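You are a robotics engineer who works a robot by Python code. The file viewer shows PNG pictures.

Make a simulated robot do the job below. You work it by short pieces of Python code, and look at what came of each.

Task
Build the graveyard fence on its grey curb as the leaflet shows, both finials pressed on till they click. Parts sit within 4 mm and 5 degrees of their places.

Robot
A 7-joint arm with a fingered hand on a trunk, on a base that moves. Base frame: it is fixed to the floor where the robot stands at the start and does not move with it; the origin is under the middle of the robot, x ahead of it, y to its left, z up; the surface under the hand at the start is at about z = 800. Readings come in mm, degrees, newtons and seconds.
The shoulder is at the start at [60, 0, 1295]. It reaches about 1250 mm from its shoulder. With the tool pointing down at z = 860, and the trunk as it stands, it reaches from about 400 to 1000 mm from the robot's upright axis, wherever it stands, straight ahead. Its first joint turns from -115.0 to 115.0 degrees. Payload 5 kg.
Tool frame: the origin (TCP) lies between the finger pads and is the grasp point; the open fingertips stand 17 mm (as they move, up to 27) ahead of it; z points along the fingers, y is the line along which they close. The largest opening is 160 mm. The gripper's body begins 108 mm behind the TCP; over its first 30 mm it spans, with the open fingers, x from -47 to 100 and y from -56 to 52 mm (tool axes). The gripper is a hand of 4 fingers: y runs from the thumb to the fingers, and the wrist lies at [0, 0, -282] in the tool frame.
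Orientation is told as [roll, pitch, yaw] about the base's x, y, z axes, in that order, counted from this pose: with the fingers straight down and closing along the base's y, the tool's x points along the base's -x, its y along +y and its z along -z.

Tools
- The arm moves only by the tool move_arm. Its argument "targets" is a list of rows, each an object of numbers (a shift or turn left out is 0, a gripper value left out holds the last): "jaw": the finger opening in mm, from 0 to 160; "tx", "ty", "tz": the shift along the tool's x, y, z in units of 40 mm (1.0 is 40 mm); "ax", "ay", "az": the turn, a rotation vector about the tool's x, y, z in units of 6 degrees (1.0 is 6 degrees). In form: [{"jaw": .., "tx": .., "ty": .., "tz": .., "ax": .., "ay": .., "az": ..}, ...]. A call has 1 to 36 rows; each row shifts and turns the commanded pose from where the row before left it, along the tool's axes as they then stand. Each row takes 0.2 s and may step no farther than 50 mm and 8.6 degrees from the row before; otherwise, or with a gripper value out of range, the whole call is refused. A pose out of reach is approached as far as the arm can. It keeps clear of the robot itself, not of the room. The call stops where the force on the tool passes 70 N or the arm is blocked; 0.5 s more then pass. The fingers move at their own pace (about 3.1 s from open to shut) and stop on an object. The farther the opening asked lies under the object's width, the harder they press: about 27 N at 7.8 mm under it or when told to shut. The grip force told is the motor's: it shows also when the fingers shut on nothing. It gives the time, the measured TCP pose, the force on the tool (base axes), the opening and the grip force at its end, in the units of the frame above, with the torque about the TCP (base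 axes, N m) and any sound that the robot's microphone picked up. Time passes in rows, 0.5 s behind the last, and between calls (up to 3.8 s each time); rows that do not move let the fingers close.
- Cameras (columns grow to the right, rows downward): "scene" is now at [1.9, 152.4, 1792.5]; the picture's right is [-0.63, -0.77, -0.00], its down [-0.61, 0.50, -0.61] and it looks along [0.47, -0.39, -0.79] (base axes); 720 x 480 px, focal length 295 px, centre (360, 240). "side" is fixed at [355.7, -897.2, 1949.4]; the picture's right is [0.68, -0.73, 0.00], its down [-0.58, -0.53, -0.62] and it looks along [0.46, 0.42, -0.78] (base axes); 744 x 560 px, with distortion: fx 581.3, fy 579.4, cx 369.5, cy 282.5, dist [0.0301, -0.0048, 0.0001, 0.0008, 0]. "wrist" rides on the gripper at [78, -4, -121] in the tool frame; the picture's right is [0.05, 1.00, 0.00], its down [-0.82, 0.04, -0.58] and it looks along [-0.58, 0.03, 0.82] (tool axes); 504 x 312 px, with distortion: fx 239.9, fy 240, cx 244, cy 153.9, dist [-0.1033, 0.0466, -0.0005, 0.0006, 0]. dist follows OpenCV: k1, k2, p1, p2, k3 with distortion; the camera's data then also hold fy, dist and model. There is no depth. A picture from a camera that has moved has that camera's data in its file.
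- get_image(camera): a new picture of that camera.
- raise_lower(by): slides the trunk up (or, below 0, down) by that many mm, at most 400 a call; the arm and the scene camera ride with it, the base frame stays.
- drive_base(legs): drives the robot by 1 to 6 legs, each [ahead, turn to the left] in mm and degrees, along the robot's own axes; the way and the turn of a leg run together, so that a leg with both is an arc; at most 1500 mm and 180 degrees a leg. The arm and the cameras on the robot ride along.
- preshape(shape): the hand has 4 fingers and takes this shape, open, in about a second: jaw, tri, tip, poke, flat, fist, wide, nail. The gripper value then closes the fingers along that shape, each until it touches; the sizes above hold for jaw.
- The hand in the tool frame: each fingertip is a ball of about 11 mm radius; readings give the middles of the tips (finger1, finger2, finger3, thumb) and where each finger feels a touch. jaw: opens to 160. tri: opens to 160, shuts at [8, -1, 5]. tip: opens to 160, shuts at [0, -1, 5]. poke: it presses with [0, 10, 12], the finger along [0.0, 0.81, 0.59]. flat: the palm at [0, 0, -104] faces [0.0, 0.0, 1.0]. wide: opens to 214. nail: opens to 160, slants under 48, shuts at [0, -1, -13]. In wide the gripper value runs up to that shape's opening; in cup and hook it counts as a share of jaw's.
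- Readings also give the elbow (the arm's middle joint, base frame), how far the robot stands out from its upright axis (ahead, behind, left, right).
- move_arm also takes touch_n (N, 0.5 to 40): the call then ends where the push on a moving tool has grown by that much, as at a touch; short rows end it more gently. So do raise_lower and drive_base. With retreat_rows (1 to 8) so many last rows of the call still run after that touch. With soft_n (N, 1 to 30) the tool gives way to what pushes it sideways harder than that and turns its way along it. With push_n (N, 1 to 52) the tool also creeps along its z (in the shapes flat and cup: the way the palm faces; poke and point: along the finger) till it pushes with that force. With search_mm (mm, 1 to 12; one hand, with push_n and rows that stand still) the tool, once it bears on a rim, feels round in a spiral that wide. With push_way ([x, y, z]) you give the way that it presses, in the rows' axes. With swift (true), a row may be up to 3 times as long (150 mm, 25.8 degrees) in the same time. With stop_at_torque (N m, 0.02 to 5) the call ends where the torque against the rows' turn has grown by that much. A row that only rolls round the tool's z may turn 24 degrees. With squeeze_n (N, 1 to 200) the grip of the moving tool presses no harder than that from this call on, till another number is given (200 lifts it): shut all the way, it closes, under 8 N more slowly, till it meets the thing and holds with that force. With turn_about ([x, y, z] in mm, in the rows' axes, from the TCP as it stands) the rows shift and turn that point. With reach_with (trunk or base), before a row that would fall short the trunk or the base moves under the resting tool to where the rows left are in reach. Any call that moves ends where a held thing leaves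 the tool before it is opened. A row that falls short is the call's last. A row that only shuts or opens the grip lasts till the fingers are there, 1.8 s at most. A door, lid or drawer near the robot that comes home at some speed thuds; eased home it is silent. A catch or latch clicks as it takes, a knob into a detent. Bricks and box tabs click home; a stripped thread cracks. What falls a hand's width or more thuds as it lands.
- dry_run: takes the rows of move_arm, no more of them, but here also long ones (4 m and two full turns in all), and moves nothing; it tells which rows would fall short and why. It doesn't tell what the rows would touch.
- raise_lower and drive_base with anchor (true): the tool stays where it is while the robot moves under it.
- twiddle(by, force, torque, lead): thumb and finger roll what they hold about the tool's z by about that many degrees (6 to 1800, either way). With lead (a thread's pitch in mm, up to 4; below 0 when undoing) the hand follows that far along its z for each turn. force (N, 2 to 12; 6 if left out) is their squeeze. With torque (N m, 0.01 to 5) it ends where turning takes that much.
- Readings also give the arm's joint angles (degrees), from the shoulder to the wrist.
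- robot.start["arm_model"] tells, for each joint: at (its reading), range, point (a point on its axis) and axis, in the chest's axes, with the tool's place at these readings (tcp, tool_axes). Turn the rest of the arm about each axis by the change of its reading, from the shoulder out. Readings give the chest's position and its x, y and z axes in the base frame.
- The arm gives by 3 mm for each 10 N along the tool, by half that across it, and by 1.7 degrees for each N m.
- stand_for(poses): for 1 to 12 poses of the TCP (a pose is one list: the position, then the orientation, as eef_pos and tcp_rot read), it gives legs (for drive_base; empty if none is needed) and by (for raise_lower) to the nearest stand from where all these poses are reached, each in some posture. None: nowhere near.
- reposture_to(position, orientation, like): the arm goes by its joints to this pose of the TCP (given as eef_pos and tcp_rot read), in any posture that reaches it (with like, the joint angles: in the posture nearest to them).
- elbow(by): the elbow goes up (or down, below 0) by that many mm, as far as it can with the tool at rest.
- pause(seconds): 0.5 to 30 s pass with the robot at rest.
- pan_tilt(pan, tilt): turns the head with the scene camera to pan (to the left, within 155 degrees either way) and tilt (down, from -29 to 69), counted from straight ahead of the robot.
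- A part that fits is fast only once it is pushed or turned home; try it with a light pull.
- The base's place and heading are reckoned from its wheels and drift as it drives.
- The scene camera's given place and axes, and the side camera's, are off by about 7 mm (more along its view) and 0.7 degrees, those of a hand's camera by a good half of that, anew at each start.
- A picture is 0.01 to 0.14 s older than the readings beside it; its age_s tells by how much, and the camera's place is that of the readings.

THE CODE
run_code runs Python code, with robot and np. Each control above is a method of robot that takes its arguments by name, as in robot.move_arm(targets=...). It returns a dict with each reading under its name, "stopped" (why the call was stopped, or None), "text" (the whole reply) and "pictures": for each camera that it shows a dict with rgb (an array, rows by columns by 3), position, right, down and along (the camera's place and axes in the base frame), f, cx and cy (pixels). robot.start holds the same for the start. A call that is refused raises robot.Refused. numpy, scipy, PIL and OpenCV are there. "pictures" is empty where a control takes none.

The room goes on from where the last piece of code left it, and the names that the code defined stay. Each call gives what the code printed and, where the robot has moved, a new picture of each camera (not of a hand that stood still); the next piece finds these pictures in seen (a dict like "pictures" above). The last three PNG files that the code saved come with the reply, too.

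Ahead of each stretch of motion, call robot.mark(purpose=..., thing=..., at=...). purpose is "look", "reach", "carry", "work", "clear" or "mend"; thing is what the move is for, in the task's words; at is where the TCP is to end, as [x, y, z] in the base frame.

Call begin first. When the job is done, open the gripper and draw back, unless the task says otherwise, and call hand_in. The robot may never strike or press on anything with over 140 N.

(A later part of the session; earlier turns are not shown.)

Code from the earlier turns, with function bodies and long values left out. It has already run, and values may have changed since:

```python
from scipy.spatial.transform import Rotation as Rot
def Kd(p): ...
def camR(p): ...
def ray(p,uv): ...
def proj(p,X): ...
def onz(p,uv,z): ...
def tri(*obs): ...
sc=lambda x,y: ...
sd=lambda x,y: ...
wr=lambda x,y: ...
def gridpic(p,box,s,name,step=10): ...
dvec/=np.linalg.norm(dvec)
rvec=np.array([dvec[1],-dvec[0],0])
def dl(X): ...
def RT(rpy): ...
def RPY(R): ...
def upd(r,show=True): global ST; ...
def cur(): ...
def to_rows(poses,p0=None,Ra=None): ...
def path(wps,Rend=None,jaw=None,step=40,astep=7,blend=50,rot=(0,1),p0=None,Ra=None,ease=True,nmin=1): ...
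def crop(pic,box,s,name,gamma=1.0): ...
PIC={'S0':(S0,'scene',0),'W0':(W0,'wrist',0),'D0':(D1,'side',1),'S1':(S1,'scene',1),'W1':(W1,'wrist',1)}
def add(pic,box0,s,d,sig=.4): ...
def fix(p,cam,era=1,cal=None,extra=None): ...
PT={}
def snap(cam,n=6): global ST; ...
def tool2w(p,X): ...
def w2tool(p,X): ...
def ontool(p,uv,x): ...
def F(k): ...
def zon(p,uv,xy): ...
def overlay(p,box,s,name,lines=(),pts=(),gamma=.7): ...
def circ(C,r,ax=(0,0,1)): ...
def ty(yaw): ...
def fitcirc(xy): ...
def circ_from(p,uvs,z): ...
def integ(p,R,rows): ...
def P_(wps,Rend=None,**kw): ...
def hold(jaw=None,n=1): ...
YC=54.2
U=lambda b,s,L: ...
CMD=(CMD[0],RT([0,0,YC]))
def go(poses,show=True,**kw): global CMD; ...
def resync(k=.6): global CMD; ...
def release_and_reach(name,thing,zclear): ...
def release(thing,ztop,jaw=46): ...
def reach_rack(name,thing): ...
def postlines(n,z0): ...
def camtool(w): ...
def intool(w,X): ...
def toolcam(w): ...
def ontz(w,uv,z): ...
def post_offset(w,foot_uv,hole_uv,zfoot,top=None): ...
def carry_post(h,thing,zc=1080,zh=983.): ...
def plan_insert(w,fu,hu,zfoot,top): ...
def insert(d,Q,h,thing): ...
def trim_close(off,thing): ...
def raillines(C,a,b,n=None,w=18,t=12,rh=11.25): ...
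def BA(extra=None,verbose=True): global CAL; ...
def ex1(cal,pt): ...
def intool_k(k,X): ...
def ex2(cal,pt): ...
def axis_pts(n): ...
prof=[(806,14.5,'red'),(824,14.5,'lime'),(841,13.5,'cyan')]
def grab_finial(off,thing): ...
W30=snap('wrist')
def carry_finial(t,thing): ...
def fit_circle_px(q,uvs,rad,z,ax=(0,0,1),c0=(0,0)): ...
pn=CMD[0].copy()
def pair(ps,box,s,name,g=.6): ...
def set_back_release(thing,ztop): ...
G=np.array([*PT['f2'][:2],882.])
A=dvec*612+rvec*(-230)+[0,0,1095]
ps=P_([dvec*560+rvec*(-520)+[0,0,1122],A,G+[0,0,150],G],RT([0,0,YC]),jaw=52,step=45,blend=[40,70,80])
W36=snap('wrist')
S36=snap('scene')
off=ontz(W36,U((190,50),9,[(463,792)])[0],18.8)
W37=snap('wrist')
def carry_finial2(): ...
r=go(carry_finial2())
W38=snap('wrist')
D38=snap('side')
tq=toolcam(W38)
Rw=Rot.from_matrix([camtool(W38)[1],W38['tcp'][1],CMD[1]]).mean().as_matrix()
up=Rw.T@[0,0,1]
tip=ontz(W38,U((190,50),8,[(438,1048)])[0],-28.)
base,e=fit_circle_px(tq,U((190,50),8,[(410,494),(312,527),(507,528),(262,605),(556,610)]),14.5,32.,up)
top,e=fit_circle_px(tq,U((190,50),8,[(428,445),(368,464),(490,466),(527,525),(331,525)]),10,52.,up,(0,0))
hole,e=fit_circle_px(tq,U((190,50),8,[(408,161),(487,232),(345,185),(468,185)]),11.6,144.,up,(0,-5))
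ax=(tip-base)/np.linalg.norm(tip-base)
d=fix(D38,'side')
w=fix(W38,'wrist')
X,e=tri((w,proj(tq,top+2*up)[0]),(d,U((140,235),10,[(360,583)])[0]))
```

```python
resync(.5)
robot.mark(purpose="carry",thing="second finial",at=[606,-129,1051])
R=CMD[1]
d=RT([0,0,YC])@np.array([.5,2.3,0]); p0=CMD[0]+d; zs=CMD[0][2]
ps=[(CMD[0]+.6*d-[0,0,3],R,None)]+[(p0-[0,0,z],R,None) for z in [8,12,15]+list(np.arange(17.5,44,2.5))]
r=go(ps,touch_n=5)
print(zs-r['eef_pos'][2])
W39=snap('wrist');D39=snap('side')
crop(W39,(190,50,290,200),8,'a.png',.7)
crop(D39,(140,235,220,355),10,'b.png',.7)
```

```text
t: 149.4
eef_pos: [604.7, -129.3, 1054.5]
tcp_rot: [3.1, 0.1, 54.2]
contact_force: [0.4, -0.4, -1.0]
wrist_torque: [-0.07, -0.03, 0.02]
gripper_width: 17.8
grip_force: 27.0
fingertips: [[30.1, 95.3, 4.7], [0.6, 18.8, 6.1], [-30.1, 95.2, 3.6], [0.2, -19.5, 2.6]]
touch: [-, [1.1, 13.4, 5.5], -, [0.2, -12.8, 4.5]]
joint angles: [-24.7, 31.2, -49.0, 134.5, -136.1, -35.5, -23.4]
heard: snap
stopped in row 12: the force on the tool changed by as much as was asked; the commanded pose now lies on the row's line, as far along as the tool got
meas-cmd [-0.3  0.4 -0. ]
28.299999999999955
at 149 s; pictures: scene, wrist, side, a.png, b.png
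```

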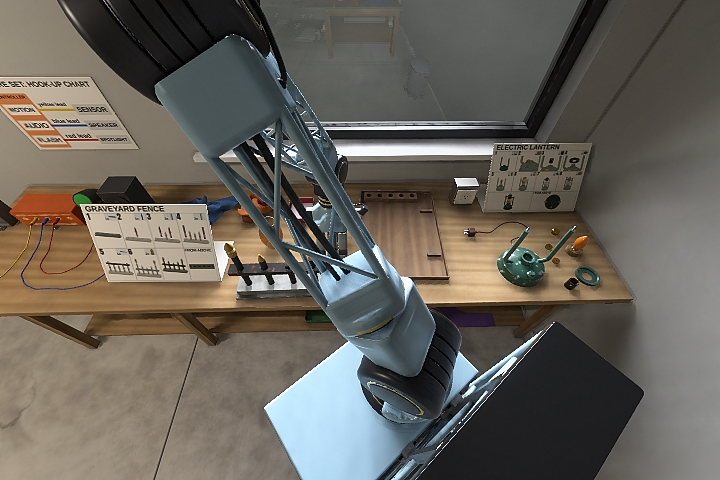

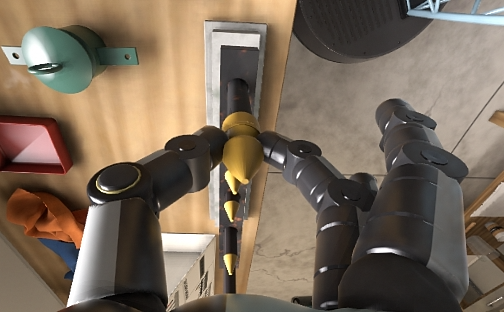

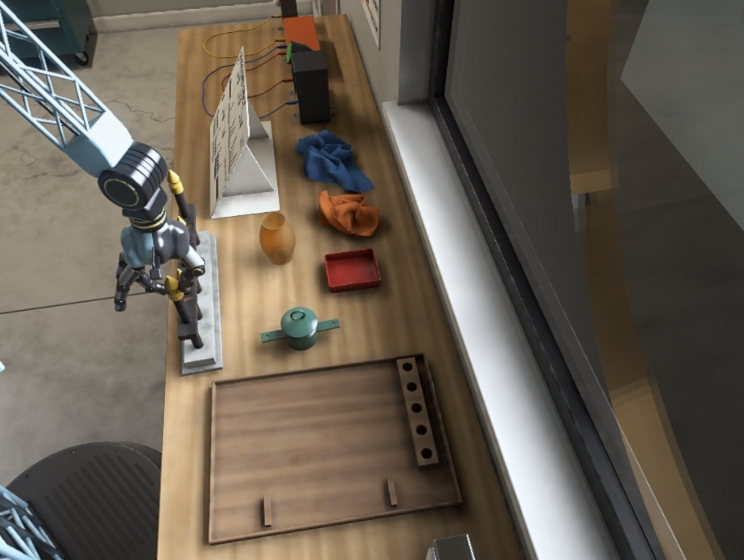

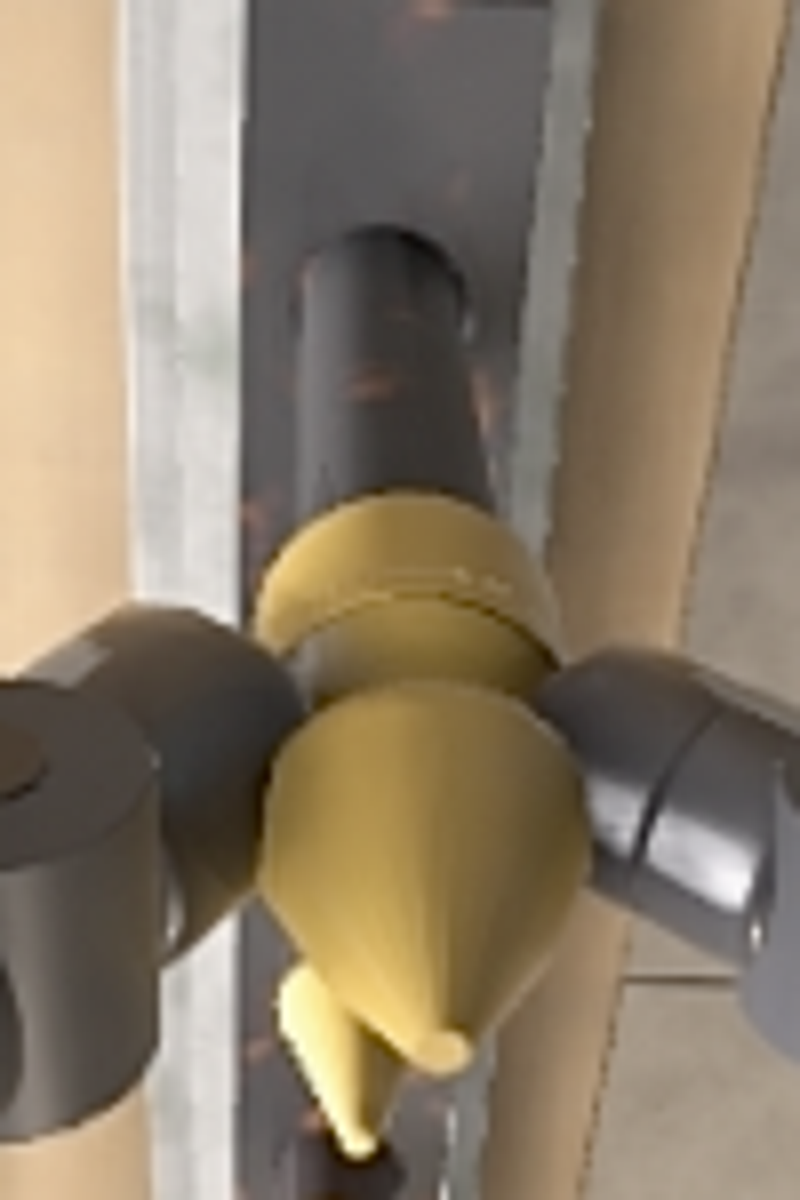

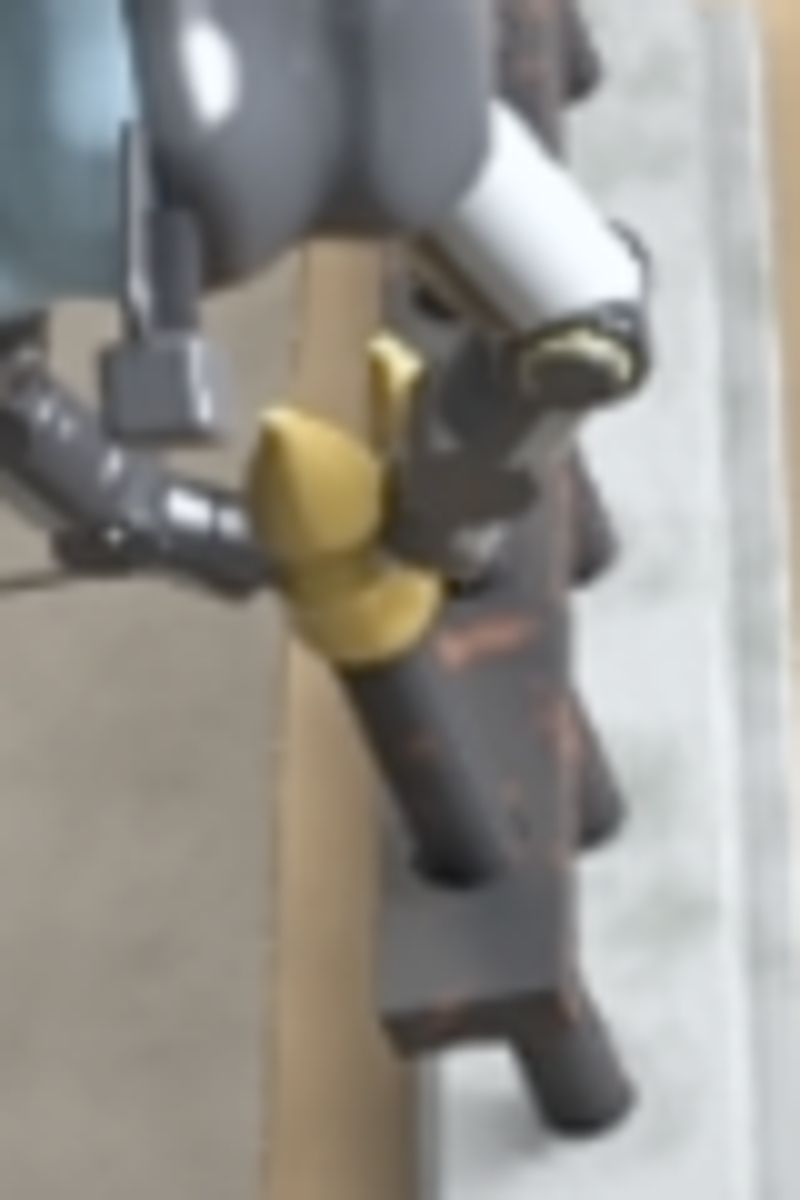

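```python
robot.mark(purpose="work",thing="second finial",at=[605,-129,1052])
pn=CMD[0].copy()
r=go([(pn-[0,0,z],CMD[1],None) for z in (1.5,3,4.5,5.5,5.5,5.5)],touch_n=16)
W40=snap('wrist');D40=snap('side')
r=go([(pn+[0,0,z],CMD[1],None) for z in (-1,1.5,3,3,3,3)])
W41=snap('wrist');D41=snap('side')
pair([W39,W40,W41],(205,35,275,190),6.5,'a.png')
pair([D40,D41],(155,265,215,360),10,'b.png')
```

```text
t: 151.0
eef_pos: [605.2, -128.8, 1052.9]
tcp_rot: [3.3, 0.1, 54.2]
contact_force: [1.1, 0.5, 3.6]
wrist_torque: [-0.02, 0.0, 0.01]
gripper_width: 18.3
grip_force: 26.9
fingertips: [[30.1, 95.3, 4.7], [0.6, 18.8, 6.1], [-30.1, 95.2, 3.6], [0.2, -19.5, 2.6]]
touch: [-, [-0.3, 13.1, 5.9], -, [-0.2, -12.8, 5.3]]
joint angles: [-24.5, 31.3, -49.0, 134.4, -136.1, -35.6, -23.5]
stopped in row 5: the force on the tool changed by as much as was asked; the commanded pose now lies on the row's line, as far along as the tool got
meas-cmd [ 0.2  0.9 -0. ]
t: 152.2
eef_pos: [606.6, -129.4, 1056.4]
tcp_rot: [3.4, 0.1, 54.2]
contact_force: [-0.6, 0.7, -1.3]
mean force: [0.02, -0.2, -0.97]
wrist_torque: [-0.02, 0.01, -0.01]
gripper_width: 18.3
grip_force: 27.0
fingertips: [[30.1, 95.3, 4.7], [0.6, 18.8, 6.1], [-30.1, 95.2, 3.6], [0.2, -19.5, 2.6]]
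touch: [-, [-0.4, 13.5, 5.2], -, [0.4, -13.5, 4.2]]
joint angles: [-25.0, 31.1, -49.5, 134.1, -136.7, -36.1, -22.9]
meas-cmd [ 1.6  0.3 -1.1]
at 152 s; pictures: scene, wrist, side, a.png, b.png
```

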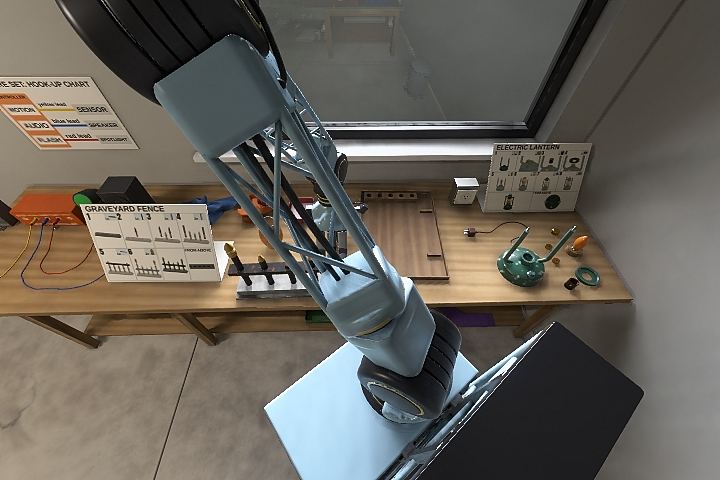

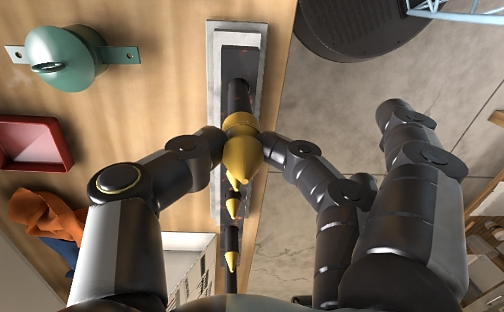

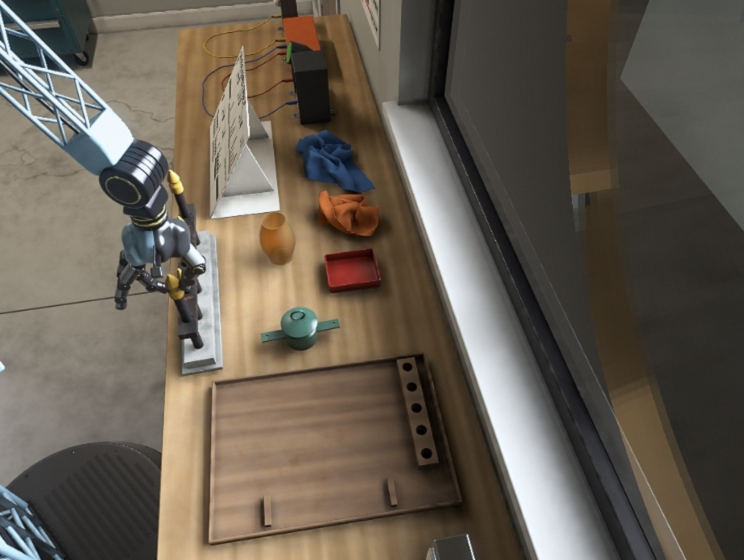

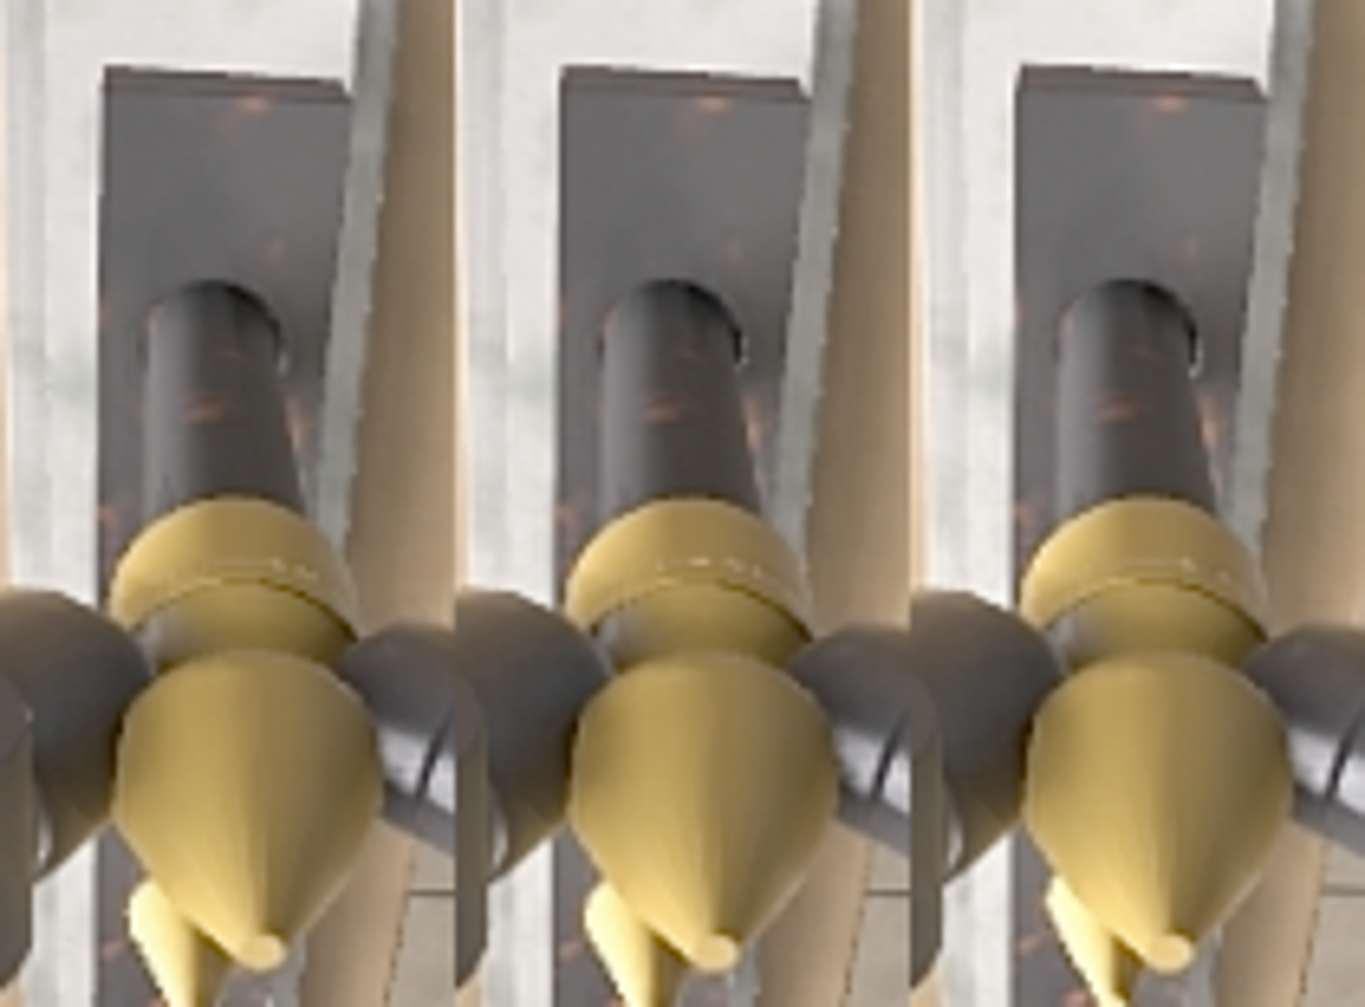

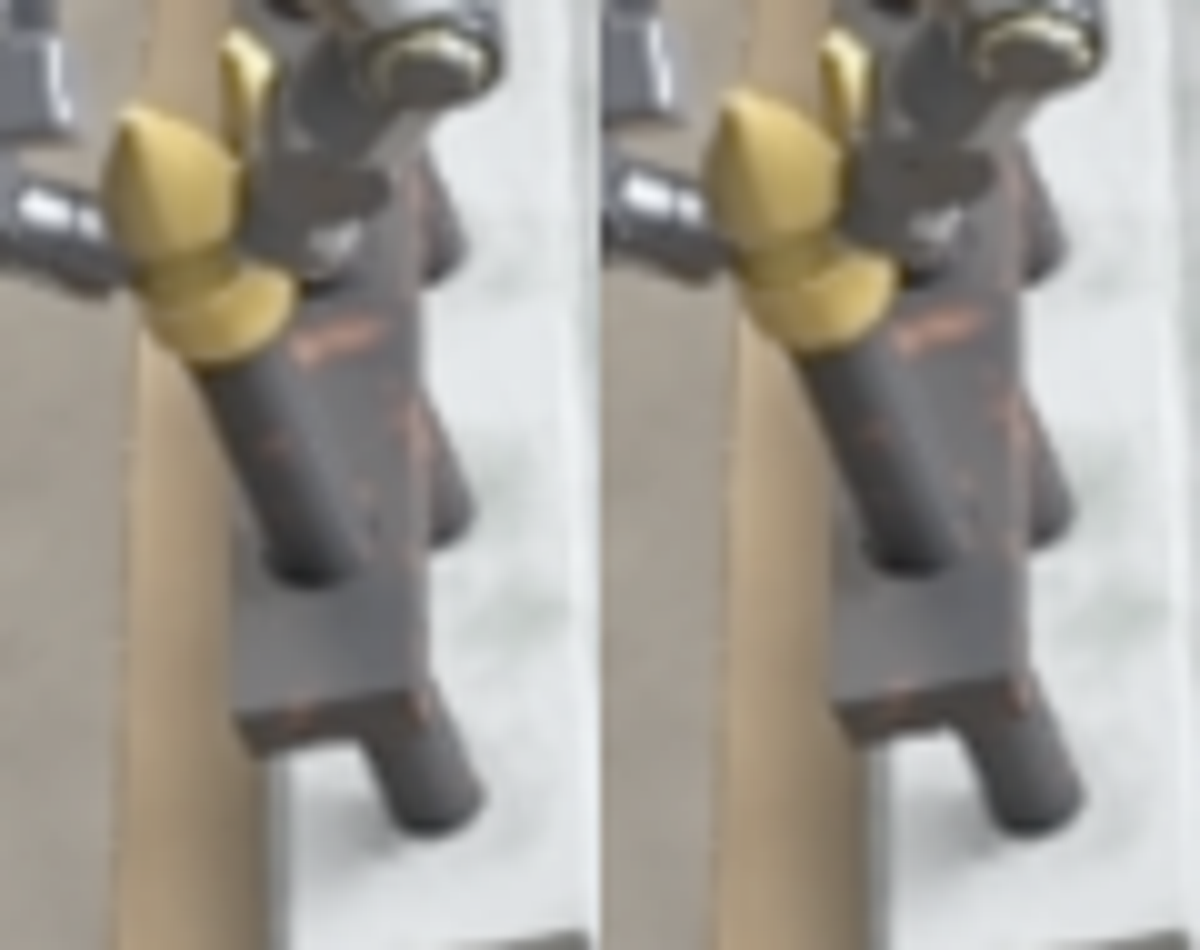

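```python
robot.mark(purpose="work",thing="second finial",at=(pn-[0,0,2]).round().tolist())
r=go([(pn+[0,0,z],CMD[1],None) for z in (.5,-2)],show=False); print(r['eef_pos'],r['contact_force'])
E=dvec*660+rvec*(-20)+[0,0,1160]
robot.mark(purpose="clear",thing="second finial",at=E.round().tolist())
p0=CMD[0].copy()
ps=hold(60,4)+P_([p0+[0,0,100],E],RT([0,0,YC]),jaw=70,step=38,blend=40,rot=(.3,1))
r=go(ps)
W42=snap('wrist');D42=snap('side');S42=snap('scene')
crop(S42,(205,225,370,305),8,'a.png',.7)
crop(D42,(140,160,250,380),5.5,'b.png',.7)
crop(W42,(200,150,504,312),4,'c.png',.7)
```

```text
[606.8, -128.6, 1053.0] [0.5, -0.7, 3.5]
t: 158.0
eef_pos: [530.9, -391.6, 1160.5]
tcp_rot: [0.0, -0.2, 54.1]
contact_force: [-0.4, 0.4, -0.2]
wrist_torque: [0.02, 0.01, -0.03]
gripper_width: 69.9
grip_force: 0.0
fingertips: [[29.5, 122.9, -12.3], [-0.4, 45.2, 6.2], [-29.9, 123.5, -12.5], [0.7, -48.1, 4.2]]
joint angles: [-1.0, 28.8, -60.9, 122.1, -145.4, -48.4, -45.2]
meas-cmd [0.6 1.8 0.5]
at 158 s; pictures: scene, wrist, side, a.png, b.png, c.png
```

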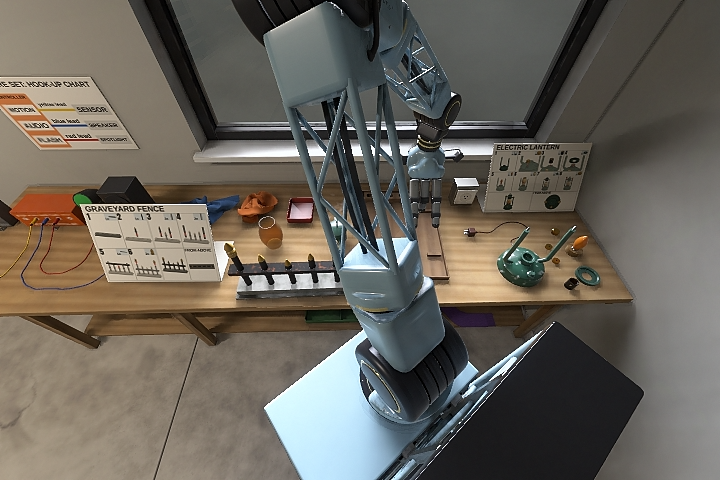

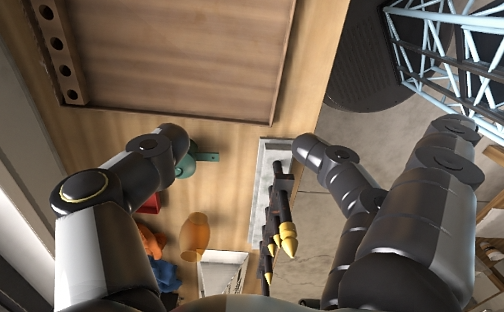

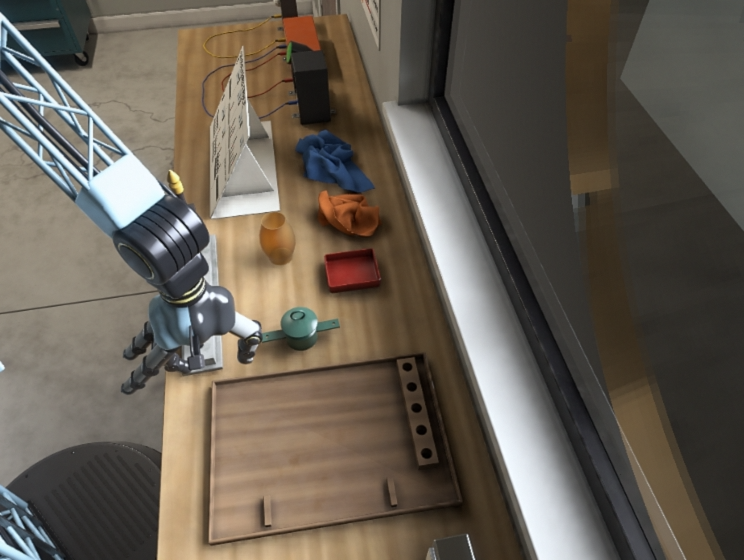

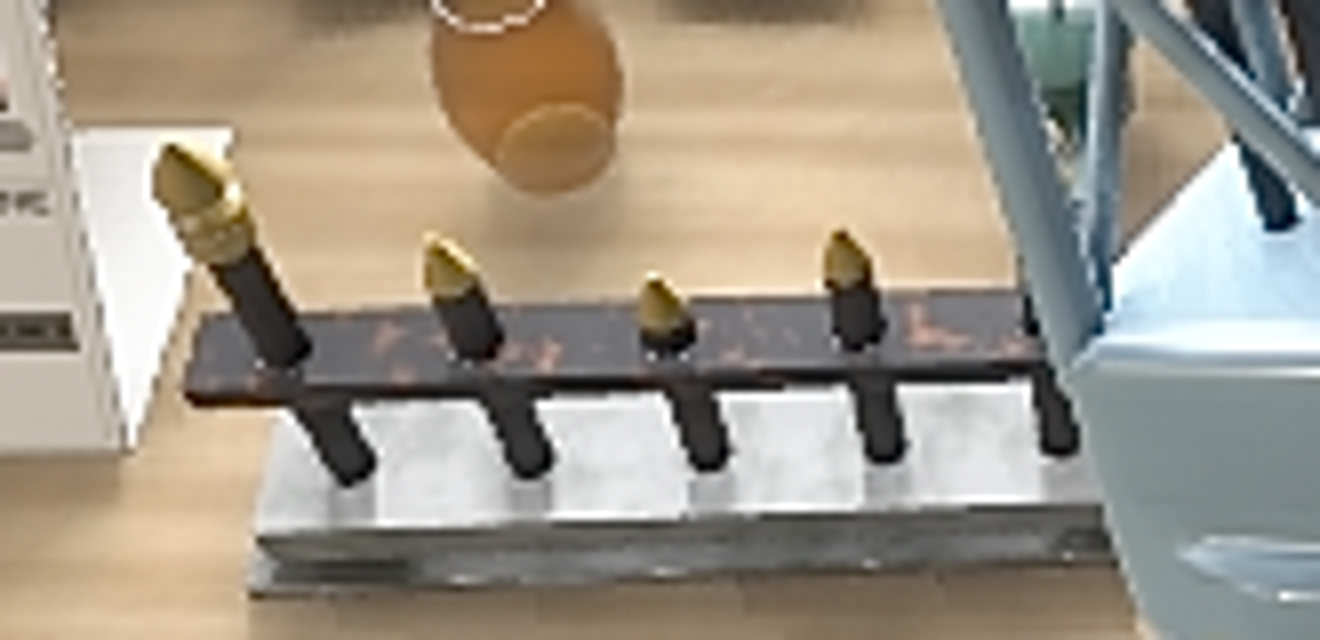

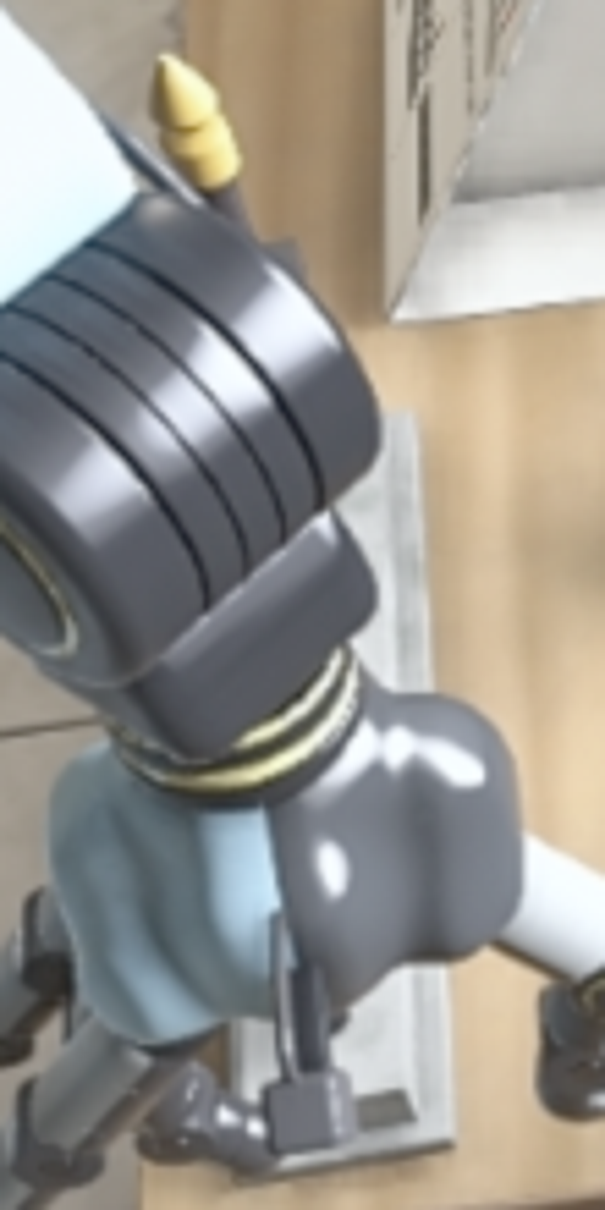

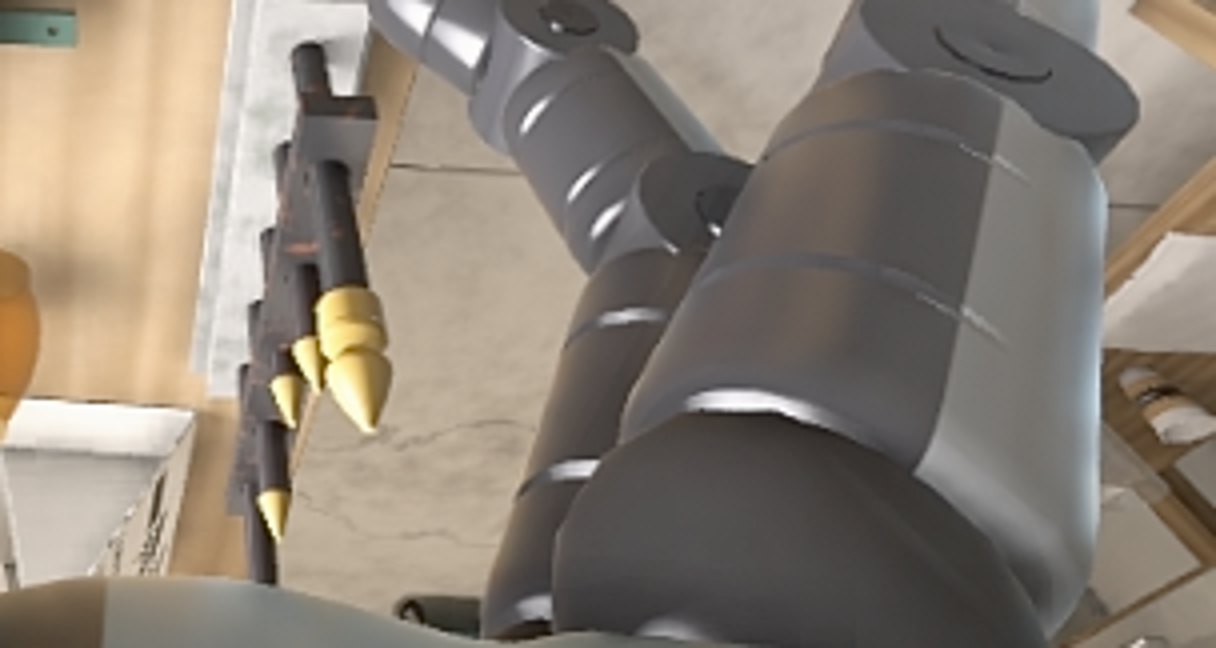

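```python
ha=PT['h1']-PT['h5'];ha[2]=0;ha/=np.linalg.norm(ha);hb=np.cross([0,0,1],ha)
L=[l for l in raillines(np.array([*PT['h3'][:2],937.5]),ha,hb,t=16) if len(l[0])==30]
pts=[([*PT['h%d'%i][:2],z],'cyan','') for i,z in zip(range(1,6),(1081,1011.5,981.5,1011.5,1081))]
overlay(fix(W42,'wrist'),(245,130,325,300),7,'a.png',lines=L,pts=pts)
overlay(fix(S42,'scene'),(215,230,360,305),9,'b.png',lines=L,pts=pts)
X,e=tri((fix(S42,'scene'),U((205,225),8,[(172,147)])[0]),(fix(D42,'side'),U((140,160),5.5,[(167,59)])[0]));print('left finial tip',X,e,X-PT['h1'])
X=zon(fix(W42,'wrist'),U((200,150),4,[(369,429)])[0],PT['h5']);print('right finial tip',X,X-PT['h5'])
for i,uv in((4,(317,389)),(3,(292,425)),(2,(277,538))):
    X=zon(fix(W42,'wrist'),U((200,150),4,[uv])[0],PT['h%d'%i]);print(i,X-PT['h%d'%i])
```

```text
left finial tip [ 792.6  129.4 1079.9] [0.5, 0.5] [ -0.4  -0.3 241.3]
right finial tip [ 605.3 -129.6 1081.5] [ -0.7   0.2 242.9]
4 [  0.3  -0.1 172.7]
3 [ -0.4   0.2 144.8]
2 [  0.2  -0.1 173.4]
at 158 s; pictures: a.png, b.png
```

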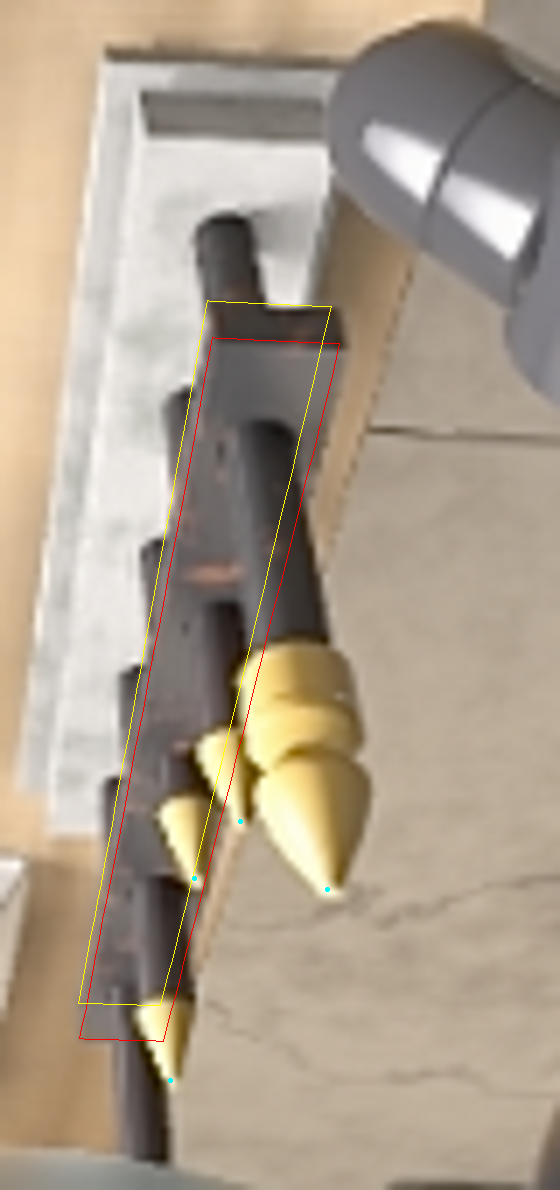

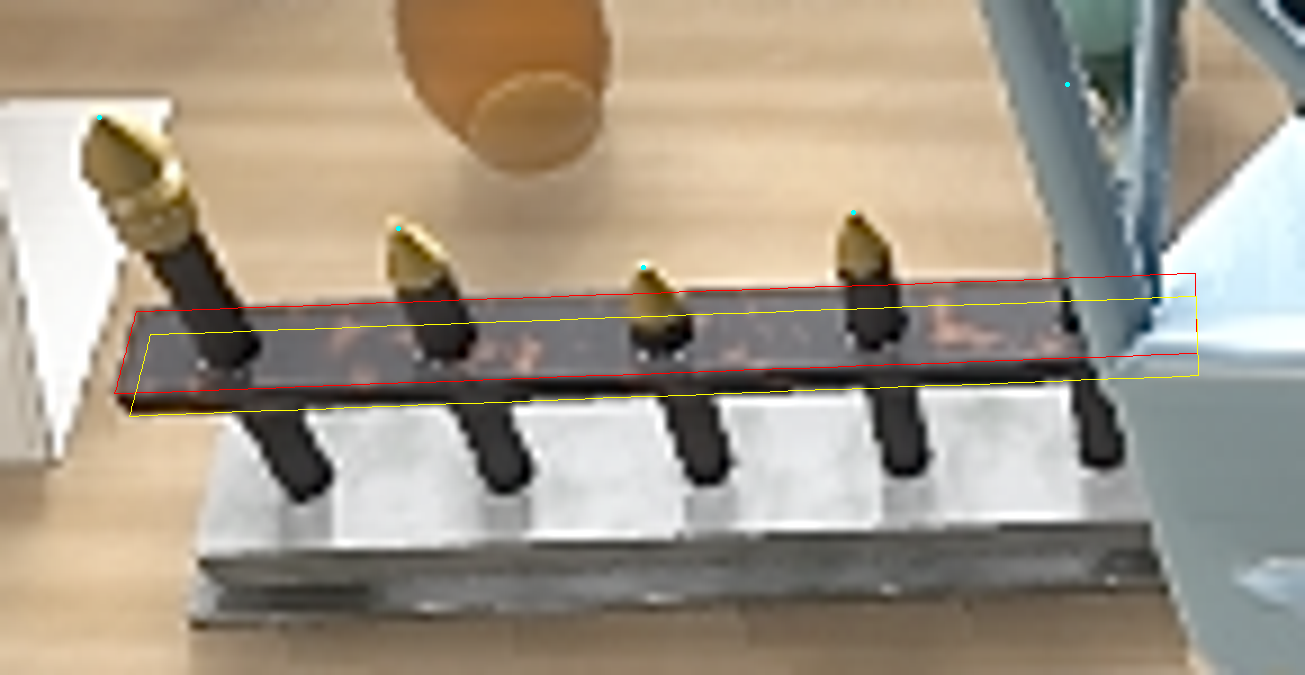

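Request:
hand_in()

```text
Handed in.
```

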